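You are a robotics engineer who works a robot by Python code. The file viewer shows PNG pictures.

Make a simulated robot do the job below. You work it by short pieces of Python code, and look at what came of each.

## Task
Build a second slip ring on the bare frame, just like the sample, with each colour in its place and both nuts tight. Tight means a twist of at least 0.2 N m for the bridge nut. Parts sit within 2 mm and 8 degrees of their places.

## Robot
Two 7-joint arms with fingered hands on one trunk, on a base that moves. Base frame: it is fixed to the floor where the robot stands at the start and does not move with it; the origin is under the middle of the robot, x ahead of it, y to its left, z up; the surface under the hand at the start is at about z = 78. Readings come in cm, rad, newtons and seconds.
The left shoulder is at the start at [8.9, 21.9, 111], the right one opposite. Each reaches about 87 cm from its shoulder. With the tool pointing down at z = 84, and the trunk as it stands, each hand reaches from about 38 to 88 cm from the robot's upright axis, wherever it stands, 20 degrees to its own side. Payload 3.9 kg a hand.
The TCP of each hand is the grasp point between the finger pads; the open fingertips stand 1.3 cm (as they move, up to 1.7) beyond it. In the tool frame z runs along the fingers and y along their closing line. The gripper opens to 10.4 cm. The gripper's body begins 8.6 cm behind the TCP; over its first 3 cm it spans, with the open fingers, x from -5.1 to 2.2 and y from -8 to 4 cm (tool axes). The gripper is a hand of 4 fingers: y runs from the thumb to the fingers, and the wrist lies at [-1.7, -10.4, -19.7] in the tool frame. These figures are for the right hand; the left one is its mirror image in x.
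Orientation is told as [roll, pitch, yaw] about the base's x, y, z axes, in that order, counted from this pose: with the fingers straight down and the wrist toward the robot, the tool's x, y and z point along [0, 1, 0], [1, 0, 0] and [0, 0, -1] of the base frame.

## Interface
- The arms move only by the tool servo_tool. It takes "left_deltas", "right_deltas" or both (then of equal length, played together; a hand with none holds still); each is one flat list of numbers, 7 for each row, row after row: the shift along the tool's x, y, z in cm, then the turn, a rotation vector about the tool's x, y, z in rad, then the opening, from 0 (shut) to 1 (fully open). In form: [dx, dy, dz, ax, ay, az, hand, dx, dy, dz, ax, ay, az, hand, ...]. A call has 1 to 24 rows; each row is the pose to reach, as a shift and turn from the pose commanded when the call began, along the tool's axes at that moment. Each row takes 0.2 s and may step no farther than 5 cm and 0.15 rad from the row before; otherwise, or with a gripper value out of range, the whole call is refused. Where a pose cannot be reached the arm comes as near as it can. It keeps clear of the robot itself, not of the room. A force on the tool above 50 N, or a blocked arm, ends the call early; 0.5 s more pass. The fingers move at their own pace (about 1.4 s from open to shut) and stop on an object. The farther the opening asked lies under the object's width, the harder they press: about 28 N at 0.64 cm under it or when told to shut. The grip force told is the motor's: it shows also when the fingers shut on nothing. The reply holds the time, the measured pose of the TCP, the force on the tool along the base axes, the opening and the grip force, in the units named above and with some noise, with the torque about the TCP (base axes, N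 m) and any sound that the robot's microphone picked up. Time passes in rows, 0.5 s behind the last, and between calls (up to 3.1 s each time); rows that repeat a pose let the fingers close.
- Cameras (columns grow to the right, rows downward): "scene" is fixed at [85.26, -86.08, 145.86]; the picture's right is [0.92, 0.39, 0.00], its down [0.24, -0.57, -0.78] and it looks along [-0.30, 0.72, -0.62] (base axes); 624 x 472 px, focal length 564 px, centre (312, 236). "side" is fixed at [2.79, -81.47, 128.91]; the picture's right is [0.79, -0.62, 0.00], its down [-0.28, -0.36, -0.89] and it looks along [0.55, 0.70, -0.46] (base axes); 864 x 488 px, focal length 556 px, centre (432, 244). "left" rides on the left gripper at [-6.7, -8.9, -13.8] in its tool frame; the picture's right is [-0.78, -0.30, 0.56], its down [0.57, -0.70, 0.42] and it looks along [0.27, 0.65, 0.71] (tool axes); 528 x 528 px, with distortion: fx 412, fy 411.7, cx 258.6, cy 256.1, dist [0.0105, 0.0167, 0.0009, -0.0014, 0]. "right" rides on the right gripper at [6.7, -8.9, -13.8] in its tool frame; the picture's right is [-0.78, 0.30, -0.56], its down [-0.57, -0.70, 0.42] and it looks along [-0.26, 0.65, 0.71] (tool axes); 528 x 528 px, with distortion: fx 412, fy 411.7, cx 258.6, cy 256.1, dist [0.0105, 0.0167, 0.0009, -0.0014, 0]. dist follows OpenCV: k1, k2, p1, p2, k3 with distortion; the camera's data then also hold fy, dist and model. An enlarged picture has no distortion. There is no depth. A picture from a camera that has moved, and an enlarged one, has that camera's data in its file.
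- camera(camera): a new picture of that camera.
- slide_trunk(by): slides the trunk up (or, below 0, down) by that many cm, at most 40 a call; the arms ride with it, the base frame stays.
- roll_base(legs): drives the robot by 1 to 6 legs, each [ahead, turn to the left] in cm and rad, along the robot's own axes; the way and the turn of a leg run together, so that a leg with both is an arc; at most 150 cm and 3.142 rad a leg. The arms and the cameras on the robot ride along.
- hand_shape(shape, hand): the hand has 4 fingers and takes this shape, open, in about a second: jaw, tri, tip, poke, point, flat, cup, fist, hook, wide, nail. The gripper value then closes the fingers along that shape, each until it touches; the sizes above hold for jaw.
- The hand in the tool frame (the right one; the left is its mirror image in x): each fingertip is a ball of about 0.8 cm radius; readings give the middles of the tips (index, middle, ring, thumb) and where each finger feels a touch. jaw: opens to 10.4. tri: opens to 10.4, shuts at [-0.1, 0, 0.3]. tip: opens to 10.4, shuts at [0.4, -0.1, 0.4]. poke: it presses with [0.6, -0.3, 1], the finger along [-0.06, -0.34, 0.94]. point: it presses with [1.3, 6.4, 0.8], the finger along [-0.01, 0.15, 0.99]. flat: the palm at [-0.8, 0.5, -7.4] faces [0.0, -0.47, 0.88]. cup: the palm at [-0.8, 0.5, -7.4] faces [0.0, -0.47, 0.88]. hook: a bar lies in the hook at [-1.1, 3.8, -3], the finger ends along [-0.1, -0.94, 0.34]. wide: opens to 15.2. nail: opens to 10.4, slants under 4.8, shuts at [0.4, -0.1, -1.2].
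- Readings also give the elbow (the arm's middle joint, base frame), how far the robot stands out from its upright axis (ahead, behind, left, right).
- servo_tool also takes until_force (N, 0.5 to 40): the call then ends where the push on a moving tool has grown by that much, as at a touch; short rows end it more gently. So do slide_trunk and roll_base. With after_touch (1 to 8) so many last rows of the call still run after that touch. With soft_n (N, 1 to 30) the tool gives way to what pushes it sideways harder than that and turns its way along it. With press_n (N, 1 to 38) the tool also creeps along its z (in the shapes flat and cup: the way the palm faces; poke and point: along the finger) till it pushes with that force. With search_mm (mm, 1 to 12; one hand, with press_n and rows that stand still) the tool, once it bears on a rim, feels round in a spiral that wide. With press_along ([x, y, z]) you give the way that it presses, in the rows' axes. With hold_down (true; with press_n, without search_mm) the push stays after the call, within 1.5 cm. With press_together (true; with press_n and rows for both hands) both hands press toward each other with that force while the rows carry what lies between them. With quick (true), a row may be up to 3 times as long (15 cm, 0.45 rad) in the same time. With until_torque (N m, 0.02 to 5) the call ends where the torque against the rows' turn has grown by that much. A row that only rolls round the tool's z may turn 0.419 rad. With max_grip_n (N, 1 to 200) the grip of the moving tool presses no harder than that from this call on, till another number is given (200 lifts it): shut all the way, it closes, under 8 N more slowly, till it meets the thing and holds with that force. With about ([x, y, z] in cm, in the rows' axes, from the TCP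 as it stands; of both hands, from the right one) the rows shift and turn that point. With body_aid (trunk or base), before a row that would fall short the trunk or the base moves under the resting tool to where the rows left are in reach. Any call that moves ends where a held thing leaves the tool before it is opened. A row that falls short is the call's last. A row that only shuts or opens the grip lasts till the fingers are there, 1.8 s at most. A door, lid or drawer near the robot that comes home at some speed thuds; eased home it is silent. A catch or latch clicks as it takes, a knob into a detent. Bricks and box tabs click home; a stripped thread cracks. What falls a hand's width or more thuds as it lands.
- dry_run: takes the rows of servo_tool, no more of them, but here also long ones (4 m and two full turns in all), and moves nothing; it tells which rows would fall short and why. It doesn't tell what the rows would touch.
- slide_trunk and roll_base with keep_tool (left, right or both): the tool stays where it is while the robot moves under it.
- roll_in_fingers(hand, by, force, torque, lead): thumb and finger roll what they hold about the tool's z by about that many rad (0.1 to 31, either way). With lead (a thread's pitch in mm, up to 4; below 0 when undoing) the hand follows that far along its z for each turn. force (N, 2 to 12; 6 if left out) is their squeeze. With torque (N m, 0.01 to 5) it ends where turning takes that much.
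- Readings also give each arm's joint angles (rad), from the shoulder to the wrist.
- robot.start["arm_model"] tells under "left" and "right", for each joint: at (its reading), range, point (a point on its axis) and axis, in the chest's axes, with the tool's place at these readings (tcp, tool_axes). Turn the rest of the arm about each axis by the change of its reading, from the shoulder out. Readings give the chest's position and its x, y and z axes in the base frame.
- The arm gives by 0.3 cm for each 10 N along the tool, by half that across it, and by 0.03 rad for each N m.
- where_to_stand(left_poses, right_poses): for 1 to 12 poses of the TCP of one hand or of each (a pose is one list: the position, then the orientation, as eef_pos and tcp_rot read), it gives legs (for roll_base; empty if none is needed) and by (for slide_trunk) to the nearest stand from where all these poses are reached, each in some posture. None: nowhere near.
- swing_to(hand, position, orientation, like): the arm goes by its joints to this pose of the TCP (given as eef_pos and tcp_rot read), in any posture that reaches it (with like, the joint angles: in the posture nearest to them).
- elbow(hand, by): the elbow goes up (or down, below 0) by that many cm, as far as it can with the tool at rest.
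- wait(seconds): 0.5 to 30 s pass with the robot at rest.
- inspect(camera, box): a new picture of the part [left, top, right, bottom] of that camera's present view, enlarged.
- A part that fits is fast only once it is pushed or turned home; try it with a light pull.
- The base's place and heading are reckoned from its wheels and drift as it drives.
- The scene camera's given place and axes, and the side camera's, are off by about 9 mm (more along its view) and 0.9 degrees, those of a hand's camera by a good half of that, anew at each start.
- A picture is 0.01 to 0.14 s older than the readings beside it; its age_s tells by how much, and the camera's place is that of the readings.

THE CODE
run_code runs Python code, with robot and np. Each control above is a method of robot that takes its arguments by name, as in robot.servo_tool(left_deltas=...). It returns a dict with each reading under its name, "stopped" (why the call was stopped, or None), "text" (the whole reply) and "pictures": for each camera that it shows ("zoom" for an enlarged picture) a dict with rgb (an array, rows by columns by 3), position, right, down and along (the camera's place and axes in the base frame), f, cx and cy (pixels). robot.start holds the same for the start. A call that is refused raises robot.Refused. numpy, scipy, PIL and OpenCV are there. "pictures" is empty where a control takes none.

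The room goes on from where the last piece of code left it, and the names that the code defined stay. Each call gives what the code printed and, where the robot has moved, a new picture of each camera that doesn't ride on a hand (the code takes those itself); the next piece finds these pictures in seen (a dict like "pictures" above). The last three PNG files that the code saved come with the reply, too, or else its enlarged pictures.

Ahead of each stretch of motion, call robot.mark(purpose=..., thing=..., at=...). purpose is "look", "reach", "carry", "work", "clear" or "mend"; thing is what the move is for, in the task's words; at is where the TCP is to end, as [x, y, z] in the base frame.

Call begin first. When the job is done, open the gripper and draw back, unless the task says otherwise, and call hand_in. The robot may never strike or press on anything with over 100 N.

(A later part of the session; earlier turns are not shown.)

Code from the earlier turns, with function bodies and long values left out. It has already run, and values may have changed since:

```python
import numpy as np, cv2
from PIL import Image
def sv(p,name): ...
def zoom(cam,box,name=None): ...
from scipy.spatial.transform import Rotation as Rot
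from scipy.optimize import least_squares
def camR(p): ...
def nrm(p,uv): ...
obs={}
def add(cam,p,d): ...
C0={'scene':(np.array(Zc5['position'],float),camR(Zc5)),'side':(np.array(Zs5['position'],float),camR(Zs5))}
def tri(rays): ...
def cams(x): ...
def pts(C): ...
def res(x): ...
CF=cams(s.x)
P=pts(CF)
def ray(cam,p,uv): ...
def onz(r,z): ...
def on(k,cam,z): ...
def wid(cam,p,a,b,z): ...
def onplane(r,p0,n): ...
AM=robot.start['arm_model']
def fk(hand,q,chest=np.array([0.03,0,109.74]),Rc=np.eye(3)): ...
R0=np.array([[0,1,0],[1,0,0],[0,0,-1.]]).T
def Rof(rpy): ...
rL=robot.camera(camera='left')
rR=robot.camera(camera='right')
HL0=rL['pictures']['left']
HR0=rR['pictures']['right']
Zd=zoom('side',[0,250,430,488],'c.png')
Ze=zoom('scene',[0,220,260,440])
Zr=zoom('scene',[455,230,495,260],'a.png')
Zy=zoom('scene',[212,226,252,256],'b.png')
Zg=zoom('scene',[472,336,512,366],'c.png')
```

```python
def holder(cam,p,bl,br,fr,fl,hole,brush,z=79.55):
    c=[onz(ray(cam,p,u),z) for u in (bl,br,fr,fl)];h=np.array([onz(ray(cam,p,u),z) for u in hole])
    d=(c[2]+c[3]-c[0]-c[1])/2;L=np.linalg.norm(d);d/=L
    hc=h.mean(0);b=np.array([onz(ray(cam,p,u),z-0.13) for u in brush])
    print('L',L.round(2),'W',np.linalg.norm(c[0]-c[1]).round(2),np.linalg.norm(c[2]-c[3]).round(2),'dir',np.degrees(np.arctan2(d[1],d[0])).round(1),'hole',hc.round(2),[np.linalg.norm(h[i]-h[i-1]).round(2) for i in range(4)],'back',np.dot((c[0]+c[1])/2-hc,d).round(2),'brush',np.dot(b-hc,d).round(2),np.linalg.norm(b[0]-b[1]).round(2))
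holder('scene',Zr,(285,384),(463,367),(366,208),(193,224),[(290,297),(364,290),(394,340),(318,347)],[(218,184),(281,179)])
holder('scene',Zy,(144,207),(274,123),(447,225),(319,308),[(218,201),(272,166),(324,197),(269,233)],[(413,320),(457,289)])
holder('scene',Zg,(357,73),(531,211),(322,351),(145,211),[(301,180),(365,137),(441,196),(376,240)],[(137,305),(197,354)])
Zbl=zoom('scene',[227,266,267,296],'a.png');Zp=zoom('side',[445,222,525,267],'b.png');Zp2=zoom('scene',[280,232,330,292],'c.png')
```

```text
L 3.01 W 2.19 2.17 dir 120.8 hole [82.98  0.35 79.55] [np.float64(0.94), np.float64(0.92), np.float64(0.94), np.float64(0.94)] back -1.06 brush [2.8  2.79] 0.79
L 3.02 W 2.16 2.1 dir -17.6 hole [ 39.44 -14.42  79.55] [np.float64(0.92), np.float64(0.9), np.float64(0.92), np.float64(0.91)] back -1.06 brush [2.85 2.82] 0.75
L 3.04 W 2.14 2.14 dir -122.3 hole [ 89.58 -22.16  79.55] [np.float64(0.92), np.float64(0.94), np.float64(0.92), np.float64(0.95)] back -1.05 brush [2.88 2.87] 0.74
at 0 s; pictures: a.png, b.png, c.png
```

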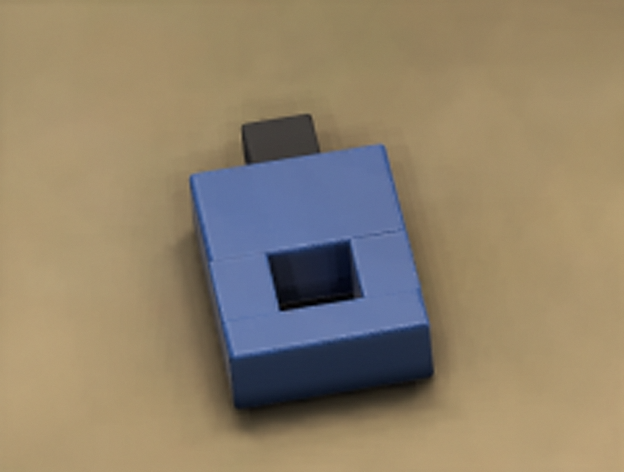

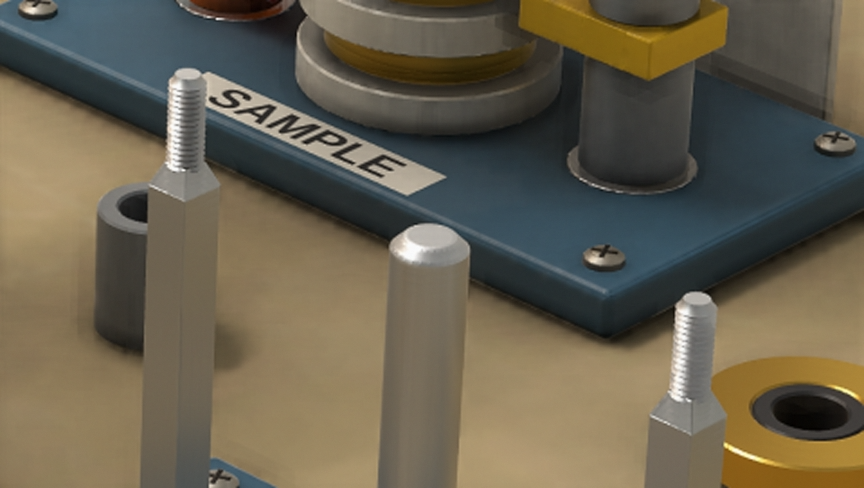

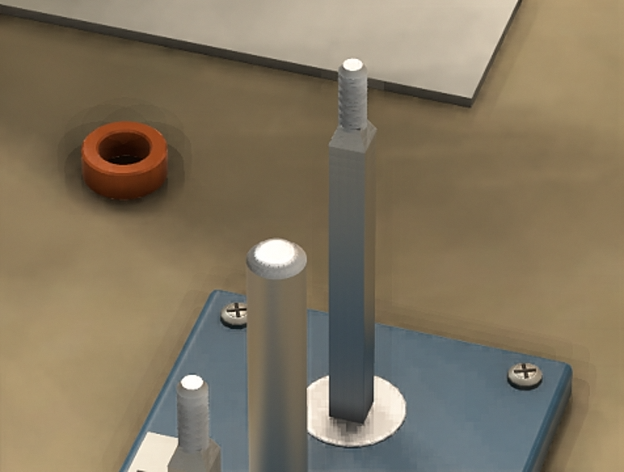

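```python
holder('scene',Zbl,(231,356),(429,322),(386,146),(191,176),[(267,253),(351,240),(364,297),(279,311)],[(242,123),(312,114)])
TZ=78.75
def obox(c,half,yaw=0,R=None):
    return (np.array(c,float),np.array(half,float),Rot.from_euler('z',yaw,degrees=True).as_matrix() if R is None else R)
ub=np.array([52.6-37.5,-8.3+10,26.]);Lb=np.linalg.norm(ub);ub/=Lb;vb=np.array([-3.9,42.0,0]);vb-=ub*np.dot(vb,ub);vb/=np.linalg.norm(vb)
OB={'board':obox([43.05,11.8,92],[0.3,21.2,Lb/2],R=np.c_[np.cross(vb,ub),vb,ub]),
 'bbase':obox([44.9,12,79],[9.4,21.1,0.3],5.5),
 'tri1a':obox([48.5,-0.5,83],[5.8,0.2,4],5.5),'tri1b':obox([48.5,-0.5,91],[3.8,0.2,4],5.5),'tri1c':obox([48.5,-0.5,97],[1.5,0.2,2.5],5.5),
 'tri2a':obox([46.3,24.8,83],[5.8,0.2,4],5.5),'tri2b':obox([46.3,24.8,91],[3.8,0.2,4],5.5),
 'sign':obox([79.35,-8.25,87],[0.2,6.0,8.35],5.6),
 'sample':obox([74.8,-8.63,84],[1.4,6.5,5.3],5.6),'sstack':obox([74.8,-8.63,83],[2.5,2.5,4.1],5.6),'splate':obox([74.8,-8.63,79.3],[4.2,8,0.55],5.6),
 'box':obox([75.9,13.7,82.5],[5.4,5.8,3.8],5.6),'label':obox([69.5,13,86],[2.5,4,0.3],5.6),
 'wall':obox([100.4,-8,100],[5,150,100],5.3),
 'tray':obox([80,-39.5,79.6],[10,11.5,0.9],5.3),
 'posts':obox([58.75,-25.22,84],[0.6,5.5,5.3],5.6),
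 'table':obox([64,20,TZ-2],[30,78,2],5.3)}
def sdf(X,b):
    c,h,R=b;q=np.abs((X-c)@R)-h
    return np.linalg.norm(np.maximum(q,0),axis=-1)+np.minimum(q.max(-1),0)
def seg(a,b,ra,rb,n): return [list(np.array(a)*(1-t)+np.array(b)*t)+[ra*(1-t)+rb*t] for t in np.linspace(0,1,n)]
def handsph(hand,w=3.5):
    S=seg([0.5,w/2+0.8,0],[0.8,w/2+2,-2.2],0.85,1.1,3)+seg([0.8,w/2+2,-2.2],[1,4.6,-5],1.1,1.2,3)+seg([1,4.6,-5],[1.2,2.3,-9.7],1.2,1.3,4)
    S+=seg([0.3,-w/2-0.8,0],[0.2,-w/2-2,-2.2],0.9,1.2,3)+seg([0.2,-w/2-2,-2.2],[0,-4.8,-5.5],1.2,1.4,3)+seg([0,-4.8,-5.5],[0,-5.8,-10.5],1.4,2.2,4)
    for x in (-1.2,-3.7): S+=seg([x,2,-9.7],[x,3,-5],1.3,1.3,4)+seg([x,3,-5],[x,0,-4],1.2,1.0,3)
    for x in (-2.9,0): S+=seg([x,1.5,-10.5],[x,-7,-16],2.2,2.6,5)
    S+=[[-1.7,-10.4,-19.7,4.0],[-1.7,-8.5,-17,3.6]]+seg([7.0,-9.6,-14.6],[2,-9.6,-17],2.3,1.5,3)
    S=np.array(S)
    if hand=='left': S[:,0]*=-1
    return S
def Rg(yaw,tilt=0,pitch=0): # tilt about the pinch axis (tool y), pitch about tool x
    return Rot.from_euler('z',yaw,degrees=True).as_matrix()@R0@Rot.from_euler('y',tilt,degrees=True).as_matrix()@Rot.from_euler('x',pitch,degrees=True).as_matrix()
def hclear(hand,p,R,w=3.5,skip=('table','bbase')):
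    S=handsph(hand,w);X=S[:,:3]@R.T+p
    d={k:(sdf(X,b)-S[:,3]).min() for k,b in OB.items() if k not in skip}
    k=min(d,key=d.get);return d[k],k
W=dict(wA=6,wB=6,wC=6,wD=6,wE=6,b1=5,b2=5,b3=5,b4=5,g1=3,g2=3,g3=3,g4=3,o1=3,o2=3,red=3.2,yellow=3.2,green=3.2,blue=3.2,p1=3.6,p2=3.6)
yaws=np.arange(-120,181,15)
print('      ',' '.join('%4d'%y for y in yaws))
for k in ['wD','wE','b1','b2','b3','b4','g1','g2','g3','g4','o1','p2']:
    for h in ['right','left']:
        p=P[k].copy();p[2]=80.3 if k[0]=='g' else 79.7
        print(k,h[0],'  ',' '.join('%4.1f'%hclear(h,p,Rg(y),W[k])[0] for y in yaws))
for k,d in dict(red=120.8,yellow=-17.6,green=-122.3).items():
    for y in (d-90,d+90):
        for h in ['right','left']:
            p=P[k]+0.4*np.array([np.cos(np.radians(d)),np.sin(np.radians(d)),0]);p[2]=79.7
            print(k,h,round(y),[(t,round(hclear(h,p,Rg(y,t),3.2)[0],1)) for t in range(-40,41,10)])
```

```text
L 2.96 W 2.17 2.18 dir 126.6 hole [ 48.3  -24.11  79.55] [np.float64(0.95), np.float64(0.93), np.float64(0.94), np.float64(0.93)] back -1.05 brush [2.81 2.78] 0.78
       -120 -105  -90  -75  -60  -45  -30  -15    0   15   30   45   60   75   90  105  120  135  150  165  180
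wD r     1.4  1.9  2.7  2.8  2.0  0.2 -1.1 -1.8 -2.6 -1.5 -1.4 -1.6  1.4  2.8  4.3  4.0  4.3  3.3  2.2  1.4  1.3
wD l     3.1  3.7  4.8  4.0  2.4  0.3 -2.2 -1.0 -1.7 -2.8 -1.7 -0.8  0.7  2.7  2.7  2.4  1.6  1.4  1.8  2.6  1.6
wE r    -6.2 -4.9 -2.8 -0.2  0.0 -1.4 -2.2 -2.2 -2.2 -0.5  0.2  1.3  1.3  1.5  2.1 -0.1 -2.5 -4.6 -6.1 -7.0 -7.2
wE l    -4.1 -1.9  0.1 -2.4 -1.5 -1.1 -0.8 -1.9 -2.2 -1.9 -0.8  1.0  2.3  1.8 -1.0 -3.5 -5.3 -6.5 -6.8 -6.4 -6.9
b1 r     4.5  3.7  2.8  1.8  1.0  0.2  0.0 -0.4 -0.6 -0.3 -0.5  0.0  1.2  1.6  2.1  2.3  1.0 -0.1 -0.9 -0.8  0.4
b1 l     1.7  0.9  0.0 -0.5 -0.7  1.0  0.7  0.1 -0.3 -0.6 -0.3  0.7  2.1  4.0  3.6  2.3  1.0 -0.1 -0.9 -0.8  0.4
b2 r     1.2  2.3  3.6  3.8  2.6  0.8 -0.5 -1.2 -1.4 -0.9  0.1  0.2 -0.1 -1.2  0.1  1.2  2.1  2.5  1.4  0.1 -0.8
b2 l     1.2  2.2  1.9  1.0  0.1 -0.1  0.1 -0.2 -1.1 -1.4 -1.1 -0.2  0.9  2.2  3.1  4.1  3.9  2.7  1.4  0.1 -0.8
b3 r    -0.4 -1.8 -1.1  0.5  1.3  2.2  3.1  3.5  3.5  2.7  1.8  1.1  0.6  0.3  0.5  1.3  1.0  1.5  2.1  2.4  2.3
b3 l    -0.5 -0.4  0.3  0.9  1.7  2.1  2.4  2.1  1.6  1.1  1.4  2.0  1.2  0.7  0.4  0.4  1.1  2.0  2.9  1.8 -1.2
b4 r    -7.2 -6.0 -4.0 -1.4  1.5  1.0  0.1 -0.5 -0.8 -0.7 -0.1  0.2  0.1  0.3  0.9 -1.3 -3.7 -5.8 -7.3 -8.2 -8.4
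b4 l    -5.3 -3.1 -0.5  0.7  0.2  0.1  0.1 -0.5 -0.8 -0.7 -0.1  0.8  1.5  0.6 -2.2 -4.7 -6.5 -6.9 -6.6 -7.0 -8.1
g1 r     0.4  1.8  3.4  3.6  3.0  2.1  0.8  0.5  1.3  1.6  1.9  1.2  1.1  1.3  1.9  2.5  2.8  2.6  1.7  0.9  0.4
g1 l     2.5  2.7  2.5  2.0  1.3  1.1  1.3  1.1  0.4  1.3  1.4  1.8  2.5  3.2  3.8  3.9  1.7  0.2 -0.2  0.3  0.4
g2 r    -2.8 -1.4 -0.3 -0.9 -2.2 -2.6 -2.3 -2.3 -2.6 -2.3 -2.3 -1.7 -1.3  0.1 -0.9 -0.2  0.9 -1.2 -2.7 -3.6 -3.7
g2 l    -0.6  1.2  2.3  1.9  0.6 -0.6 -1.9 -2.2 -2.3 -2.6 -2.3 -2.3 -2.7 -1.9 -0.9 -0.4 -1.9 -3.0 -3.4 -2.9 -3.4
g3 r    -6.2 -7.2 -5.2 -2.6  0.3  0.1 -0.6 -0.9 -0.9 -0.6 -1.6 -1.7 -2.3 -1.4 -0.3 -2.5 -4.9 -7.0 -8.5 -8.6 -8.5
g3 l    -6.4 -4.2 -1.7 -0.5 -1.0 -1.1 -1.7 -2.1 -1.7 -0.9 -0.8 -0.4  0.3 -0.6 -3.4 -5.9 -6.9 -6.5 -6.5 -8.2 -8.8
g4 r    -1.4 -1.9 -1.9 -1.9 -1.0 -0.0 -0.2  0.1  0.7  1.0 -0.1 -1.0 -1.6 -1.9 -2.0 -1.4 -1.6 -2.0 -2.1 -1.3 -1.0
g4 l    -1.4 -1.9 -1.9 -1.9 -0.8  0.3 -0.1 -0.5 -0.8 -1.5 -2.0 -2.1 -1.4 -1.2 -1.8 -2.0 -1.5 -1.4 -1.6 -1.0  0.6
o1 r    -0.2 -2.5 -3.8 -2.7 -2.3 -2.0 -2.0  0.4  2.2  3.0  3.8  4.0  4.1  3.8  3.4  3.2  2.8  2.0  2.0  2.2  1.7
o1 l    -1.0 -2.5 -1.9 -4.3 -3.6 -2.9 -2.1 -2.0 -0.6  0.2  1.0  1.2  1.5  1.4  1.6  2.1  2.8  2.0  2.0  2.9  3.3
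p2 r    -1.4 -2.2 -1.0 -0.8 -1.7 -0.2  2.6  2.6  2.5  2.5  2.7  2.0  1.4  1.0  0.8  0.8  0.9  1.3  1.9  2.3  2.8
p2 l    -1.7 -0.5 -2.0 -1.9 -0.7  1.1  1.6  2.3  3.2  3.1  2.5  1.7  1.2  0.9  0.8  0.8  1.1  1.6  2.2  2.6  2.5
red right 31 [(-40, np.float64(-1.6)), (-30, np.float64(0.6)), (-20, np.float64(0.2)), (-10, np.float64(-2.4)), (0, np.float64(-2.1)), (10, np.float64(-2.6)), (20, np.float64(-3.4)), (30, np.float64(-3.4)), (40, np.float64(-2.1))]
red left 31 [(-40, np.float64(-2.6)), (-30, np.float64(-1.3)), (-20, np.float64(-0.1)), (-10, np.float64(-0.3)), (0, np.float64(-2.1)), (10, np.float64(-2.1)), (20, np.float64(-2.6)), (30, np.float64(-3.3)), (40, np.float64(-3.4))]
red right 211 [(-40, np.float64(-6.4)), (-30, np.float64(-5.2)), (-20, np.float64(-4.1)), (-10, np.float64(-3.2)), (0, np.float64(-2.1)), (10, np.float64(-1.0)), (20, np.float64(-0.0)), (30, np.float64(-0.4)), (40, np.float64(-1.8))]
red left 211 [(-40, np.float64(-7.6)), (-30, np.float64(-6.4)), (-20, np.float64(-5.1)), (-10, np.float64(-3.7)), (0, np.float64(-2.3)), (10, np.float64(-0.8)), (20, np.float64(0.6)), (30, np.float64(0.4)), (40, np.float64(0.2))]
yellow right -108 [(-40, np.float64(0.4)), (-30, np.float64(-2.2)), (-20, np.float64(-3.6)), (-10, np.float64(-2.0)), (0, np.float64(-2.0)), (10, np.float64(-2.4)), (20, np.float64(-1.1)), (30, np.float64(-1.2)), (40, np.float64(-0.9))]
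yellow left -108 [(-40, np.float64(-2.4)), (-30, np.float64(-1.9)), (-20, np.float64(-2.2)), (-10, np.float64(-3.5)), (0, np.float64(-1.4)), (10, np.float64(-1.2)), (20, np.float64(-1.2)), (30, np.float64(-1.1)), (40, np.float64(-0.9))]
yellow right 72 [(-40, np.float64(-0.7)), (-30, np.float64(-0.8)), (-20, np.float64(-1.0)), (-10, np.float64(-1.0)), (0, np.float64(-1.1)), (10, np.float64(-0.9)), (20, np.float64(-0.3)), (30, np.float64(0.5)), (40, np.float64(1.2))]
yellow left 72 [(-40, np.float64(-1.0)), (-30, np.float64(-0.8)), (-20, np.float64(-1.2)), (-10, np.float64(-0.8)), (0, np.float64(-0.1)), (10, np.float64(0.4)), (20, np.float64(0.7)), (30, np.float64(0.5)), (40, np.float64(0.7))]
green right -212 [(-40, np.float64(1.9)), (-30, np.float64(0.2)), (-20, np.float64(-1.8)), (-10, np.float64(-3.9)), (0, np.float64(-6.0)), (10, np.float64(-8.0)), (20, np.float64(-8.0)), (30, np.float64(-8.1)), (40, np.float64(-7.1))]
green left -212 [(-40, np.float64(-0.7)), (-30, np.float64(-1.9)), (-20, np.float64(-3.6)), (-10, np.float64(-5.3)), (0, np.float64(-6.9)), (10, np.float64(-6.6)), (20, np.float64(-8.1)), (30, np.float64(-7.9)), (40, np.float64(-8.3))]
green right -32 [(-40, np.float64(-0.2)), (-30, np.float64(0.4)), (-20, np.float64(0.8)), (-10, np.float64(0.5)), (0, np.float64(1.5)), (10, np.float64(0.8)), (20, np.float64(0.4)), (30, np.float64(-0.1)), (40, np.float64(-0.8))]
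green left -32 [(-40, np.float64(-1.6)), (-30, np.float64(-0.8)), (-20, np.float64(0.1)), (-10, np.float64(0.8)), (0, np.float64(0.4)), (10, np.float64(1.6)), (20, np.float64(2.2)), (30, np.float64(1.8)), (40, np.float64(1.6))]
at 0 s; pictures: none, as the robot has not moved
```

```python
import time, os
print(os.cpu_count())
ARM={}
for h in AM:
    m=AM[h];ax=np.array(m['axis']);ax/=np.linalg.norm(ax,axis=1)[:,None]
    K=np.array([[[0,-a[2],a[1]],[a[2],0,-a[0]],[-a[1],a[0],0]] for a in ax])
    U,S,Vt=np.linalg.svd(np.array(m['tool_axes']).T)
    ARM[h]=dict(p=np.array(m['point']),a=ax,K=K,K2=K@K,q0=np.array(m['at']),lo=np.array(m['range'])[:,0],hi=np.array(m['range'])[:,1],tcp=np.array(m['tcp']),T=U@Vt)
def fkb(hand,Q,chest,Rc):
    m=ARM[hand];Q=np.atleast_2d(Q);N=len(Q);R=np.tile(Rc,(N,1,1));t=np.tile(chest,(N,1)).astype(float);pts=[];axs=[]
    for i in range(7):
        p=m['p'][i];pts.append(R@p+t);axs.append(R@m['a'][i]);d=Q[:,i]-m['q0'][i]
        Ri=np.eye(3)+np.sin(d)[:,None,None]*m['K'][i]+(1-np.cos(d))[:,None,None]*m['K2'][i]
        t=np.einsum('nij,nj->ni',R,p-Ri@p)+t;R=R@Ri
    return R@m['tcp']+t,R@m['T'],np.stack(pts,1),np.stack(axs,1)
def ikb(hand,p,R,chest,Rc,Q,it=40,marg=0.08):
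    m=ARM[hand];Q=Q.copy()
    for _ in range(it):
        x,T,pts,axs=fkb(hand,Q,chest,Rc)
        e=np.c_[(p-x)/25,Rot.from_matrix(R@T.transpose(0,2,1)).as_rotvec()]
        J=np.concatenate([np.cross(axs,x[:,None]-pts)/25,axs],2).transpose(0,2,1)
        dq=np.einsum('nij,ni->nj',J,np.linalg.solve(J@J.transpose(0,2,1)+0.003*np.eye(6),e[...,None])[...,0])
        dq*=np.minimum(1,0.5/(np.abs(dq).max(1)+1e-9))[:,None]
        Q=np.clip(Q+dq,m['lo']+marg,m['hi']-marg)
    x,T,pts,axs=fkb(hand,Q,chest,Rc)
    ok=(np.linalg.norm(p-x,axis=1)<0.1)&(np.linalg.norm(Rot.from_matrix(R@T.transpose(0,2,1)).as_rotvec(),axis=1)<0.01)
    return Q[ok],pts[ok]
def armsph(pts):
    out=[];r=[]
    for a,b,ra,rb,n in [(2,3,5.5,6.0,4),(4,6,5,4.2,7)]:
        for t in np.linspace(0,1,n): out.append(pts[:,a]*(1-t)+pts[:,b]*t);r.append(ra*(1-t)+rb*t)
    out.append(pts[:,5]);r.append(4.0)
    return np.stack(out,1),np.array(r)
def aclear(pts,chest=None,Rc=None):
    X,r=armsph(pts);d=np.min([(sdf(X,b)-r).min(1) for b in OB.values()],0)
    if chest is not None:
        d=np.minimum(d,(sdf(X[:,3:],(chest+Rc@np.array([3,0,-3]),np.array([12,14,14]),Rc))-r[3:]).min(1)+2)
    return d
rng=np.random.default_rng(0)
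def seeds(hand,N=60):
    m=ARM[hand];return m['lo']+(m['hi']-m['lo'])*rng.uniform(0.1,0.9,(N,7))
def stand(bx,by,hd,z): return np.array([bx,by,z],float),Rot.from_euler('z',hd,degrees=True).as_matrix()
# best hand-only orientations
DIR=dict(red=120.8,yellow=-17.6,green=-122.3,blue=126.6)
def gp(k):
    p=P[k].copy();p[2]=80.3 if k[0]=='g' and k!='green' else 79.8
    if k in DIR: p+=0.3*np.array([np.cos(np.radians(DIR[k])),np.sin(np.radians(DIR[k])),0])
    return p
for k in ['wD','wE','b1','b2','b4','g2','g3','g4']:
    for h in ['right','left']:
        print(k,h[0],' '.join('%d:%.1f(%d)'%(y,*max((hclear(h,gp(k),Rg(y,t),W[k])[0],t) for t in range(-30,31,10))) for y in (range(-60,136,15) if h=='right' else range(-120,61,15))))
```

```text
2
wD r -60:3.9(-10) -45:2.9(-20) -30:2.5(-20) -15:2.0(-30) 0:-0.3(-30) 15:0.6(30) 30:2.5(30) 45:2.7(20) 60:2.9(10) 75:4.2(10) 90:4.3(0) 105:4.0(0) 120:4.2(0) 135:3.3(0)
wD l -120:3.2(0) -105:3.8(0) -90:4.8(0) -75:4.0(0) -60:3.9(-10) -45:2.6(-20) -30:1.8(-20) -15:0.6(-30) 0:-0.3(-30) 15:0.7(30) 30:1.8(30) 45:4.0(30) 60:4.6(20)
wE r -60:0.5(-10) -45:1.2(-20) -30:0.5(-20) -15:-1.1(-30) 0:-0.4(30) 15:1.2(30) 30:1.1(20) 45:1.3(0) 60:2.0(-10) 75:2.4(-10) 90:3.0(-10) 105:3.3(-10) 120:2.2(-20) 135:1.7(-30)
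wE l -120:1.5(20) -105:0.7(10) -90:0.1(0) -75:0.1(-10) -60:-0.7(10) -45:-1.1(-20) -30:-0.7(0) -15:1.3(30) 0:1.4(30) 15:1.1(20) 30:1.2(10) 45:1.4(10) 60:2.3(0)
b1 r -60:0.9(0) -45:0.9(-30) -30:1.3(-30) -15:1.0(-30) 0:0.2(-20) 15:0.1(20) 30:-0.3(-10) 45:0.6(-10) 60:1.6(-10) 75:1.8(-10) 90:2.6(-20) 105:3.5(-30) 120:3.1(-20) 135:2.6(-30)
b1 l -120:3.2(30) -105:3.2(30) -90:1.0(10) -75:-0.2(-20) -60:0.5(-10) -45:1.0(0) -30:0.6(0) -15:1.4(-30) 0:0.6(-30) 15:-0.1(10) 30:0.8(10) 45:1.6(10) 60:2.5(10)
b2 r -60:2.6(0) -45:0.8(0) -30:0.1(-10) -15:-0.2(-20) 0:0.3(-30) 15:0.3(30) 30:0.6(10) 45:0.4(10) 60:0.5(-10) 75:-0.2(-20) 90:0.1(0) 105:1.5(-10) 120:3.0(-30) 135:3.8(-30)
b2 l -120:3.1(20) -105:2.6(20) -90:2.8(20) -75:2.1(20) -60:1.0(10) -45:0.4(10) -30:0.1(0) -15:0.3(-10) 0:0.3(-30) 15:-0.6(30) 30:0.8(30) 45:0.2(10) 60:1.0(0)
b4 r -60:1.5(0) -45:1.0(0) -30:0.1(-10) -15:-0.1(-10) 0:-0.6(-30) 15:-0.2(10) 30:0.2(10) 45:0.2(0) 60:0.8(-10) 75:1.2(-20) 90:0.9(-20) 105:-0.2(-10) 120:0.0(-20) 135:-0.5(-20)
b4 l -120:-0.3(20) -105:0.2(10) -90:2.2(10) -75:1.6(10) -60:1.0(10) -45:0.1(0) -30:0.1(0) -15:0.2(-20) 0:-0.6(-30) 15:-0.2(20) 30:-0.0(10) 45:0.8(0) 60:1.5(0)
g2 r -60:2.0(-20) -45:2.6(-30) -30:1.0(-30) -15:0.3(-30) 0:-1.1(-30) 15:-2.0(-30) 30:-0.3(30) 45:-0.1(20) 60:0.1(10) 75:0.1(0) 90:-0.5(20) 105:0.3(-10) 120:0.9(0) 135:-0.5(-10)
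g2 l -120:-0.4(10) -105:1.2(0) -90:2.3(0) -75:3.0(-10) -60:2.2(-20) -45:1.7(-30) -30:1.4(-30) -15:0.3(-30) 0:-1.1(-30) 15:-1.6(-30) 30:-1.3(-30) 45:0.2(30) 60:2.7(30)
g3 r -60:1.0(10) -45:0.1(0) -30:-0.6(0) -15:-0.9(0) 0:-0.9(0) 15:-0.2(-30) 30:-1.0(-10) 45:-1.2(-10) 60:-0.9(-20) 75:-1.1(-20) 90:-0.3(0) 105:0.9(-10) 120:2.5(-30) 135:0.8(-30)
g3 l -120:1.3(30) -105:2.0(20) -90:1.9(20) -75:1.4(20) -60:0.5(20) -45:-0.4(20) -30:-1.2(10) -15:-0.9(-20) 0:-0.9(-20) 15:-0.6(-20) 30:-0.8(0) 45:-0.4(0) 60:0.3(0)
g4 r -60:-0.0(20) -45:0.2(20) -30:0.3(-10) -15:0.9(-10) 0:0.9(-10) 15:1.0(0) 30:0.2(10) 45:-0.3(10) 60:-1.1(10) 75:-1.5(-30) 90:-0.8(-20) 105:-0.4(-30) 120:-1.1(-30) 135:-1.5(-10)
g4 l -120:-0.8(-20) -105:-1.2(-30) -90:-1.4(30) -75:-0.5(30) -60:-0.3(10) -45:0.3(0) -30:0.5(10) -15:0.2(10) 0:-0.0(10) 15:0.4(20) 30:-0.2(20) 45:-0.6(20) 60:-1.0(-10)
at 0 s; pictures: none, as the robot has not moved
```

```python
robot.mark(purpose='reach',thing='white disc',at=[46.1,-30.8,80.0])
r=robot.hand_shape(shape='nail',hand='right');print(r['text']);last=r
Zh1=zoom('scene',[0,0,240,180],'a.png'); Zh2=zoom('side',[380,0,620,140],'b.png')
HR1=robot.camera(camera='right')['pictures']['right'];sv(HR1,'c.png')
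```

```text
time: 0.9
left_eef_pos: [52.77, 5.38, 109.24]
left_tcp_rot: [0.001, -0.001, 0.0]
left_contact_force: [-0.4, 0.4, 0.3]
left_wrist_torque: [0.02, -0.01, 0.0]
left_opening: 10.35
left_gripper_force: 0.1
left_shape: jaw
left_fingertips: [[-1.26, 5.93, 0.28], [1.12, 6.01, 0.4], [3.57, 6.07, 0.01], [-0.04, -5.99, 0.11]]
left_joint angles: [1.216, 0.724, -0.611, 2.119, 0.969, -2.011, 1.229]
left_elbow: [35.26, 33.9, 106.97]
right_eef_pos: [41.79, -41.28, 115.26]
right_tcp_rot: [0.0, 0.001, -0.001]
right_contact_force: [0.1, -0.1, 0.3]
right_wrist_torque: [0.0, -0.01, 0.0]
right_opening: 9.84
right_gripper_force: 0.0
right_shape: nail
right_fingertips: [[1.23, 5.76, 0.29], [-1.15, -0.31, -4.08], [-3.0, -0.68, -5.12], [-0.08, -5.94, 0.12]]
right_joint angles: [0.251, 1.335, 0.7, 2.162, 1.508, -1.943, 0.513]
right_elbow: [12.87, -50.75, 105.62]
trunk travel left (down, up): [-55.0, 39.0]
robot x, y, heading: [-0.13, 0.18, -0.005]
stands out: [60.5, 23.5, 41.3, 57.9]
chest position: [0.02, 0.0, 109.74]
chest axes: [[1.0, 0.0, -0.0001], [0.0, 1.0, 0.0001], [0.0001, -0.0001, 1.0]]
at 1 s; pictures: scene, side, a.png, b.png, c.png
```

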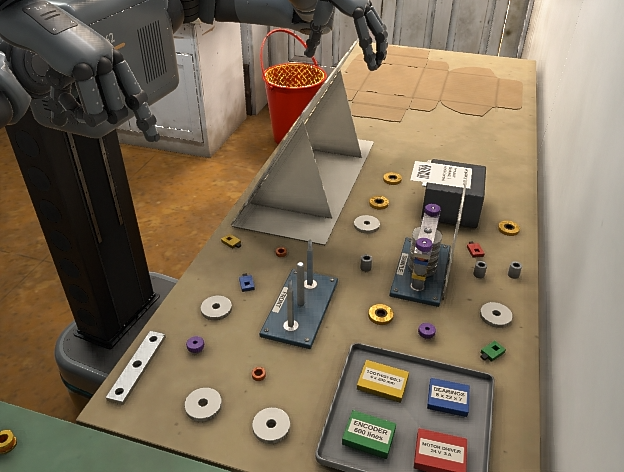

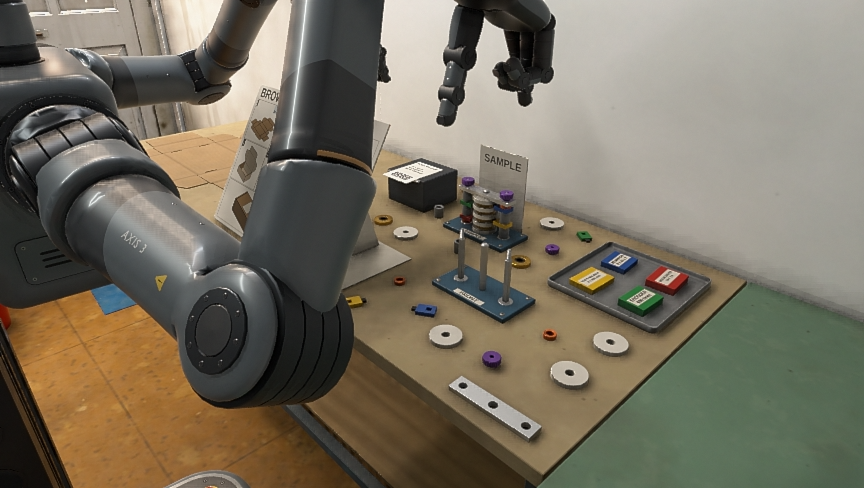

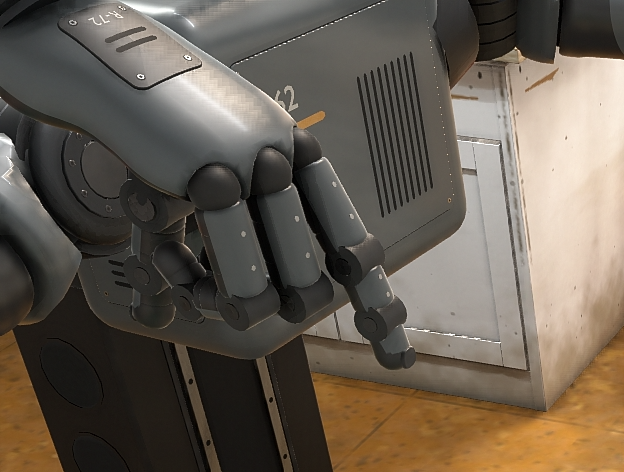

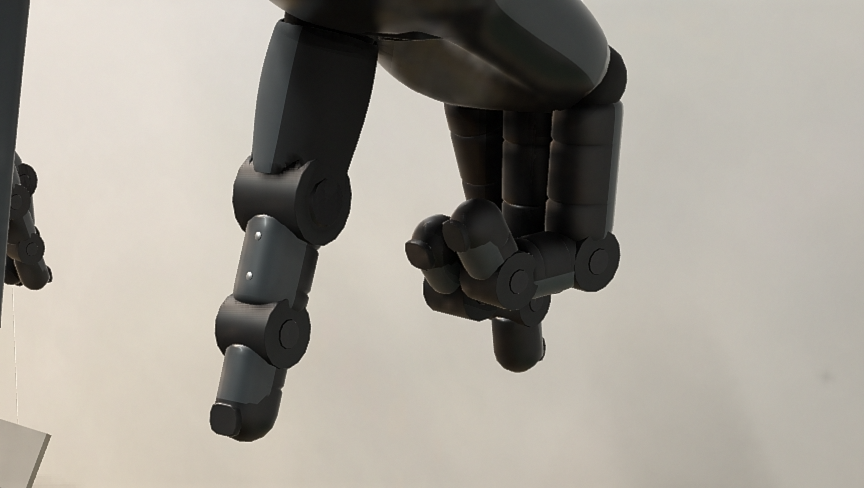

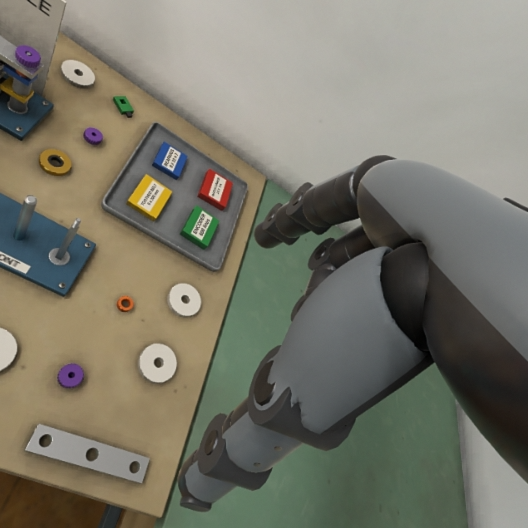

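```python
from scipy.spatial.transform import Slerp
from scipy.ndimage import map_coordinates, gaussian_filter
def pose(hand,r=None):
    r=r or last
    return np.array(r[hand+'_eef_pos'],float),Rof(r[hand+'_tcp_rot'])
def brief(r,hand):
    print('t',r['time'],'stop',r['stopped'],'pos',r[hand+'_eef_pos'],'rot',np.degrees(r[hand+'_tcp_rot']).round(1),'F',r[hand+'_contact_force'],'T',r[hand+'_wrist_torque'],'open',r[hand+'_opening'],'grip',r[hand+'_gripper_force'],'tips',r[hand+'_fingertips'][0],r[hand+'_fingertips'][3],'elb',r[hand+'_elbow'],'q',r[hand+'_joint angles'],'chest',r['chest position'])
def densify(way,blend=3.0,N=60):
    ps=[np.array(w[0],float) for w in way];Rs=Rot.from_matrix([w[1] for w in way])
    d=[max(np.linalg.norm(ps[i+1]-ps[i]),(Rs[i].inv()*Rs[i+1]).magnitude()*28,1e-3) for i in range(len(ps)-1)]
    s=np.r_[0,np.cumsum(d)];sl=Slerp(s,Rs);ps=np.array(ps)
    u=np.linspace(0,s[-1],400);Pp=np.c_[[np.interp(u,s,ps[:,j]) for j in range(3)]].T;Qq=sl(u).as_quat()
    for i in range(1,len(Qq)):
        if Qq[i]@Qq[i-1]<0: Qq[i]*=-1
    X=np.c_[Pp,Qq];k=int(min(blend/s[-1]*400,120))
    if k>0 and len(way)>2:
        Xp=np.r_[2*X[0]-X[k:0:-1],X,2*X[-1]-X[-2:-k-2:-1]];w=np.hanning(2*k+3)[1:-1];w/=w.sum()
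        X=np.c_[[np.convolve(Xp[:,j],w,'valid') for j in range(7)]].T
    return X[:,:3],Rot.from_quat(X[:,3:])
def plan(hand,way,step=3.6,astep=0.125,blend=3.0,nmin=2,start=None):
    p0,Rr=start or pose(hand)
    Pp,Rs=densify([(p0,Rr)]+list(way),blend)
    m=np.maximum(np.linalg.norm(np.diff(Pp,axis=0),axis=1)/step,(Rs[:-1].inv()*Rs[1:]).magnitude()/astep);s=np.r_[0,np.cumsum(m)]
    n=max(nmin,int(np.ceil(s[-1]+1.6)));v=np.ones(n)
    if n>=4: v[0]=0.45;v[-1]=0.3;v[-2]=0.7
    elif n==3: v[0]=0.7;v[-1]=0.5
    t=np.cumsum(v)/v.sum()*s[-1];idx=np.clip(np.searchsorted(s,t-1e-9),0,len(s)-1);idx[-1]=len(s)-1
    out=[(Pp[i],Rs[int(i)].as_matrix()) for i in idx];out[-1]=(np.array(way[-1][0],float),way[-1][1])
    return out
def rows(hand,poses,op,start=None):
    p0,Rr=start or pose(hand);op=np.broadcast_to(op,len(poses));o=[]
    for (p,R),g in zip(poses,op): o+=list(Rr.T@(p-p0))+list(Rot.from_matrix(Rr.T@R).as_rotvec())+[g]
    return [float(x) for x in o]
OP={'right':1.0,'left':1.0};LOG=[]
def servo(hand,poses,op,quiet=False,**kw):
    global last
    r=robot.servo_tool(**{hand+'_deltas':rows(hand,poses,op)},**kw);last=r;OP[hand]=float(np.ravel(op)[-1]);LOG.append(r['text'])
    if not quiet or r['stopped']: brief(r,hand)
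    return r
def pclear(hand,poses,w=3.5,skip=('table','bbase')):
    c=[hclear(hand,p,R,w,skip) for p,R in poses];i=int(np.argmin([x[0] for x in c]));return round(c[i][0],1),c[i][1],i,len(poses)
def dry(hand,poses):
    if len(poses)>24: poses=[poses[int(i)] for i in np.linspace(0,len(poses)-1,24).round()]
    return robot.dry_run(**{hand+'_deltas':rows(hand,poses,OP[hand])})['text']
# ---- cameras
CAL={c:np.zeros(6) for c in ['scene','side','left','right']}
def rep(p):
    U,S,Vt=np.linalg.svd(camR(p));return np.array(p['position'],float),U@Vt
for c in ['scene','side']:
    CAL[c]=np.r_[C0[c][1].T@(CF[c][0]-C0[c][0]),Rot.from_matrix(C0[c][1].T@CF[c][1]).as_rotvec()]
def cpose(p,cal=None):
    o,R=rep(p);x=CAL[p['cam']] if cal is None else cal
    return o+R@x[:3],R@Rot.from_rotvec(x[3:]).as_matrix()
def proj(p,X,cp=None):
    o,R=cp or cpose(p);q=(np.array(X,float)-o)@R
    return q[...,:2]/q[...,2:]*p['f']+[p['cx'],p['cy']]
def pray(p,uv):
    o,R=cpose(p);return o,R@np.r_[nrm(p,uv),1]
FULL={'scene':(624,472,564,312,236),'side':(864,488,556,432,244),'left':(528,528,412,258.6,256.1),'right':(528,528,412,258.6,256.1)}
def snap(cam):
    p=robot.camera(camera=cam)['pictures'][cam];p['cam']=cam;return p
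def look(cam,X,rad,name=None,base=None):
    if cam in ('left','right'):
        h,Rh=pose(cam);m=-1 if cam=='left' else 1
        b=dict(position=h+Rh@MOUNT[cam][0],right=Rh@MOUNT[cam][1][:,0],down=Rh@MOUNT[cam][1][:,1],along=Rh@MOUNT[cam][1][:,2],f=412,cx=258.6,cy=256.1,cam=cam)
    else: b=dict(robot.start['pictures'][cam],cam=cam)
    uv=proj(b,X);s=rad*b['f']/np.linalg.norm(np.array(X)-b['position']);Wd,H=FULL[cam][:2]
    sx=s*Wd/H;u=np.clip(uv[0],sx,Wd-sx);v=np.clip(uv[1],s,H-s)
    if not(0<uv[0]<Wd and 0<uv[1]<H): return None
    p=zoom(cam,[int(max(0,u-sx)),int(max(0,v-s)),int(min(Wd,u+sx+1)),int(min(H,v+s+1))],name);p['cam']=cam;return p
MOUNT={}
for c,p in (('left',HL0),('right',HR0)):
    h,Rh=pose(c,robot.start);o,R=rep(p);MOUNT[c]=(Rh.T@(o-h),Rh.T@R);print(MOUNT[c])
# ---- edge fit
def circ(c,r,n=48,a0=0,a1=2*np.pi,R=np.eye(3)):
    a=a0+(a1-a0)*(np.arange(n)+0.5)/n
    return np.array(c)+np.c_[np.cos(a),np.sin(a),0*a]*r@R.T,np.c_[-np.sin(a),np.cos(a),0*a]@R.T
def line(a,b,n=12):
    a=np.array(a,float);b=np.array(b,float);t=np.linspace(0.12,0.88,n)[:,None];return a+(b-a)*t,np.tile((b-a)/np.linalg.norm(b-a),(n,1))
def cat(L): return np.concatenate([l[0] for l in L]),np.concatenate([l[1] for l in L])
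def efit(pics,model,x0,sig,radii=(14,8,4,3),mask=None):
    x=np.array(x0,float);x0=x.copy();sig=np.array(sig,float)
    ims=[gaussian_filter(p['rgb'].astype(float),(1,1,0)) for p in pics];cps=[cpose(p) for p in pics]
    for rad in radii:
        dat=[]
        for p,im,cp in zip(pics,ims,cps):
            X,T=model(x,cp[0]);u=proj(p,X,cp);t=proj(p,X+0.01*T,cp)-u;t/=np.linalg.norm(t,axis=1)[:,None]+1e-12;n=np.c_[-t[:,1],t[:,0]]
            s=np.arange(-rad-1,rad+1.01,0.5);S=u[:,None]+n[:,None]*s[None,:,None]
            V=np.stack([map_coordinates(im[...,c],[S[...,1]-0.5,S[...,0]-0.5],order=1,mode='nearest') for c in range(3)],-1)
            G=np.linalg.norm(V[:,2:]-V[:,:-2],axis=-1);s=s[1:-1];Gw=G*np.exp(-0.5*(s/(rad*0.9))**2);j=Gw[:,1:-1].argmax(1)+1;i=np.arange(len(u))
            a,b,c=G[i,j-1],G[i,j],G[i,j+1];den=a-2*b+c;off=np.where(den<-1e-6,np.clip(0.5*(a-c)/np.where(den<-1e-6,den,-1),-1,1),0)
            e=u+n*(s[j]+0.5*off)[:,None];H,Wd=im.shape[:2]
            w=np.clip((b-2.5)/6,0,1)*((u[:,0]>3)&(u[:,0]<Wd-3)&(u[:,1]>3)&(u[:,1]<H-3))
            if mask is not None: w=w*mask(X,cp[0])
            dat.append((e,n,w))
        def f(x):
            r=[((proj(p,model(x,cp[0])[0],cp)-e)*n).sum(1)*w for p,cp,(e,n,w) in zip(pics,cps,dat)]
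            r=np.concatenate(r);c=max(rad/4,0.8);r=np.sign(r)*c*np.sqrt(np.log1p((r/c)**2))
            return np.r_[r,(x-x0)/sig]
        x=least_squares(f,x,x_scale=np.minimum(sig,1)).x
    q=[]
    for p,cp,(e,n,w) in zip(pics,cps,dat):
        u=proj(p,model(x,cp[0])[0],cp);r=((u-e)*n).sum(1);p['ov']=(u,w>0.3);q.append(round(float(np.mean(np.abs(r[w>0.3])<1.5)),2) if (w>0.3).any() else 0)
    return x,q
def sheet(pics,name,h=400):
    ims=[]
    for p in pics:
        im=np.ascontiguousarray(p['rgb']).copy()
        if 'ov' in p:
            for u,ok in zip(*p['ov']): cv2.circle(im,(int((u[0]-0.5)*16),int((u[1]-0.5)*16)),22,(255,0,255) if ok else (0,255,255),-1,cv2.LINE_AA,4)
        ims.append(cv2.resize(im,(int(im.shape[1]*h/im.shape[0]),h),interpolation=cv2.INTER_AREA))
    rowsl=[];cur=[]
    for im in ims:
        if cur and sum(i.shape[1] for i in cur)+im.shape[1]>1500: rowsl.append(np.hstack(cur));cur=[]
        cur.append(im)
    rowsl.append(np.hstack(cur));wm=max(r.shape[1] for r in rowsl)
    Image.fromarray(np.vstack([np.pad(r,((0,0),(0,wm-r.shape[1]),(0,0))) for r in rowsl])).save(name)
DIM=dict(w=(2.5,0.65,0.8),b=(2.0,0.65,0.8),g=(1.0,0.63,2.4),o=(1.0,0.63,0.8),p=(1.25,0.3,1.0))
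def ringmodel(ro,ri,h):
    def m(x,o): # x: centre of the top face, two tilts, radius changes
        R=Rot.from_rotvec([x[3],x[4],0]).as_matrix();v=o-x[:3];a=np.arctan2(v[1],v[0])
        return cat([circ(x[:3],ro+x[5],56,R=R),circ(x[:3],ri+x[6],28,R=R)])
    return m
pics=[look('right',P[k],4.5) for k in ['wB','wC','b3','wE','o2','p1']]
sheet([p for p in pics if p],'a.png')
for k,p in zip(['wB','wC','b3','wE','o2','p1'],pics): print(k,proj(p,P[k]).round(),p['f'])
```

```text
(array([ -6.69636784,  -8.7963756 , -13.63550637]), array([[-0.77586185,  0.57270674,  0.26466089],
       [-0.29716141, -0.70177823,  0.64745843],
       [ 0.55653705,  0.42369129,  0.71466929]]))
(array([  6.69117665,  -8.84065117, -13.95116633]), array([[-0.77531057, -0.5735192 , -0.26451701],
       [ 0.29761817, -0.7011637 ,  0.64791426],
       [-0.55706099,  0.42360971,  0.71430936]]))
wB [259. 264.] 3206.4
wC [263. 267.] 3451.4
b3 [256. 265.] 3694.8
wE [247. 255.] 4455.2
o2 [257. 266.] 3246.2
p1 [254. 270.] 2987.1
at 1 s; pictures: a.png
```

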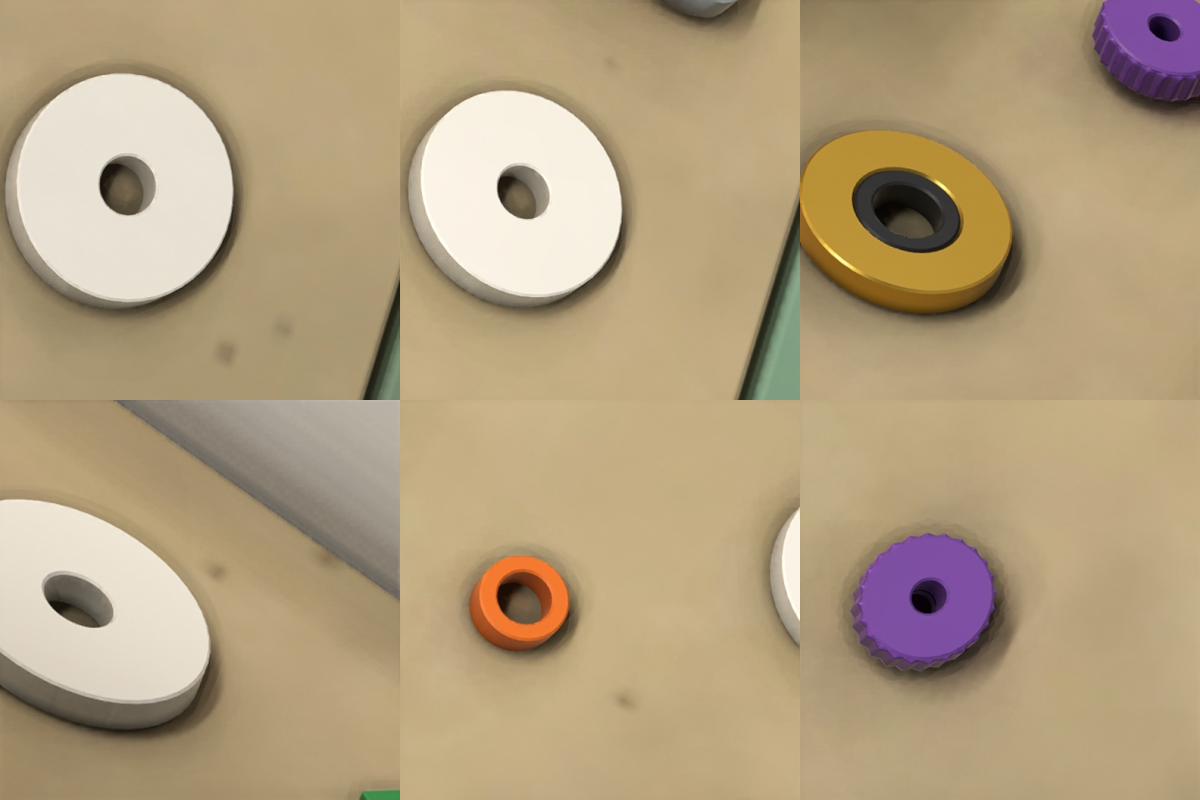

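```python
OBS=[]  # (cam, reported origin, reported axes, name, normalised uv, sigma in rad)
def ob(p,name,uv,sig=0.0004):
    o,R=rep(p);OBS.append((p['cam'],o,R,name,nrm(p,uv),sig))
for k in obs:
    for c in obs[k]: OBS.append((c,C0[c][0],C0[c][1],k,np.mean(obs[k][c],0),0.0005))
for k,p,uv in zip(['wB','wC','b3','wE','o2','p1'],pics,[(127,184),(124,191),(107,205),(77,199),(123,196),(127,196)]): ob(p,k,np.array(uv)*1.32,0.0008)
def undist(p,uv):
    K=np.array([[412,0,258.6],[0,411.7,256.1],[0,0,1]]);u=cv2.undistortPoints(np.array([[uv]],float),K,np.array([0.0105,0.0167,0.0009,-0.0014,0]))[0,0]
    return u*412+[258.6,256.1]
HL0['cam']='left';HR0['cam']='right'
for k,uv in dict(SL=(734,394),SR=(891,256),SC=(814,339),SFL=(795,534),SBL=(730,467),SFR=(1005,365),g4=(699,556),g1=(1014,487),wD=(851,688),b2=(721,771),b1=(573,860),red=(675,428),green=(909,158),p2=(1031,217)).items(): ob(HL0,k,undist(HL0,np.array(uv)/2),0.002)
for k,uv in dict(bh1=(91,881),bh2=(184,908),bh3=(269,933),PC=(62,399),PR=(155,441),sBR=(175,490),sFR=(125,570),SFR=(39,258),SBR=(90,206),SR=(57,106),p2=(187,269),green=(246,202)).items(): ob(HR0,k,undist(HR0,np.array(uv)/2),0.002)
KNOWN={}
GROUPS=[['wA','wB','wC','wD','wE','o1','o2','b1','b2','b3','b4','red','green','blue','yellow'],['sFL','sBL','sFR','sBR','SFL','SFR','SBR','SBL'],['bh1','bh2','bh3'],['p1','p2'],['g1','g2','g3','g4'],['PL','PR','SL','SR'],['PC','SC']]
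def BA(verbose=True,extra=None):
    names=sorted({o[3] for o in OBS if o[3] not in KNOWN});cs=list(CAL);ix={n:i for i,n in enumerate(names)}
    ci=np.array([cs.index(o[0]) for o in OBS]);O=np.array([o[1] for o in OBS]);R=np.array([o[2] for o in OBS]);U=np.array([o[4] for o in OBS]);S=np.array([o[5] for o in OBS])
    kn=list(KNOWN);pi=np.array([ix[o[3]] if o[3] in ix else len(names)+kn.index(o[3]) for o in OBS]);KP=np.array([KNOWN[k] for k in kn]).reshape(-1,3)
    X0=np.array([P[n] for n in names])
    def rr(x):
        c=x[:24].reshape(4,6);X=np.r_[x[24:].reshape(-1,3),KP]
        q=np.einsum('nji,nj->ni',R,X[pi]-O)-c[ci,:3];q=np.einsum('nji,nj->ni',Rot.from_rotvec(c[:,3:]).as_matrix()[ci],q)
        return (q[:,:2]/q[:,2:]-U)/S[:,None],c,X
    def f(x):
        r,c,X=rr(x);r=r.ravel();r=[np.sign(r)*2.5*np.sqrt(np.log1p((r/2.5)**2))]
        r.append((c/np.array([[.6,.6,.9,.01,.01,.01]]*2+[[.35,.35,.5,.006,.006,.006]]*2)).ravel())
        for g in GROUPS:
            z=np.array([X[ix[k],2] for k in g if k in ix]);r.append((z-z.mean())/0.03)
        r.append(((X[:len(names)]-X0)/10).ravel())
        if extra: r.append(np.array(extra({n:X[ix[n]] for n in names})))
        return np.concatenate(r)
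    s=least_squares(f,np.r_[np.concatenate([CAL[c] for c in cs]),X0.ravel()],x_scale='jac');r,c,X=rr(s.x)
    for i,k in enumerate(cs): CAL[k]=c[i].copy()
    for n in names: P[n]=X[ix[n]].copy()
    if verbose:
        print('rms',np.sqrt((r**2).mean()).round(2),'bad',[(OBS[i][0],OBS[i][3],r[i].round(1).tolist()) for i in np.where(np.abs(r).max(1)>3)[0]])
        for k in cs: print(k,CAL[k].round(4))
P['SBL']=np.array([77.4,-1.3,79.9])
BA()
for k in ['wA','PL','PC','PR','b3','o2','red']: print(k,P[k].round(2))
def tipsb(hand,r=None):
    r=r or last;h,R=pose(hand,r);return np.array(r[hand+'_fingertips'])@R.T+h
T=tipsb('right');TL=tipsb('left')
tp=[look('side',T[3],2),look('side',T[0],2),look('scene',T[0],2),look('scene',TL[3],2),look('right',T[0],2),look('right',T[3],2),look('left',TL[0],2)]
tn=[T[3],T[0],T[0],TL[3],T[0],T[3],TL[0]]
def sphere(p,X,r=0.8):
    o,R=cpose(p);d=(X-o)/np.linalg.norm(X-o);a=np.cross(d,[0,0,1.]);a/=np.linalg.norm(a);return circ(X,r,36,R=np.c_[a,np.cross(d,a),d])[0]
for p,X in zip(tp,tn): u=proj(p,sphere(p,X));p['ov']=(u,np.ones(len(u),bool))
sheet(tp,'a.png',330)
```

```text
rms 0.39 bad []
scene [ 6.0320e-01  2.3690e-01  2.0396e+00  1.1100e-02  1.2000e-03 -1.0400e-02]
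side [ 0.0622  0.2943 -0.4112 -0.0042 -0.0059 -0.008 ]
left [-0.0248 -0.2742  0.4821  0.0013  0.0013  0.0051]
right [ 0.2272  0.1803 -1.0096 -0.002   0.0025  0.0014]
wA [ 45.37 -29.94  78.56]
PL [ 57.42 -19.15  88.32]
PC [ 57.96 -24.13  87.33]
PR [ 58.51 -29.12  88.32]
b3 [ 70.64 -20.51  78.59]
o2 [ 58.03 -39.14  78.57]
red [81.91  1.84 78.58]
at 1 s; pictures: a.png
```

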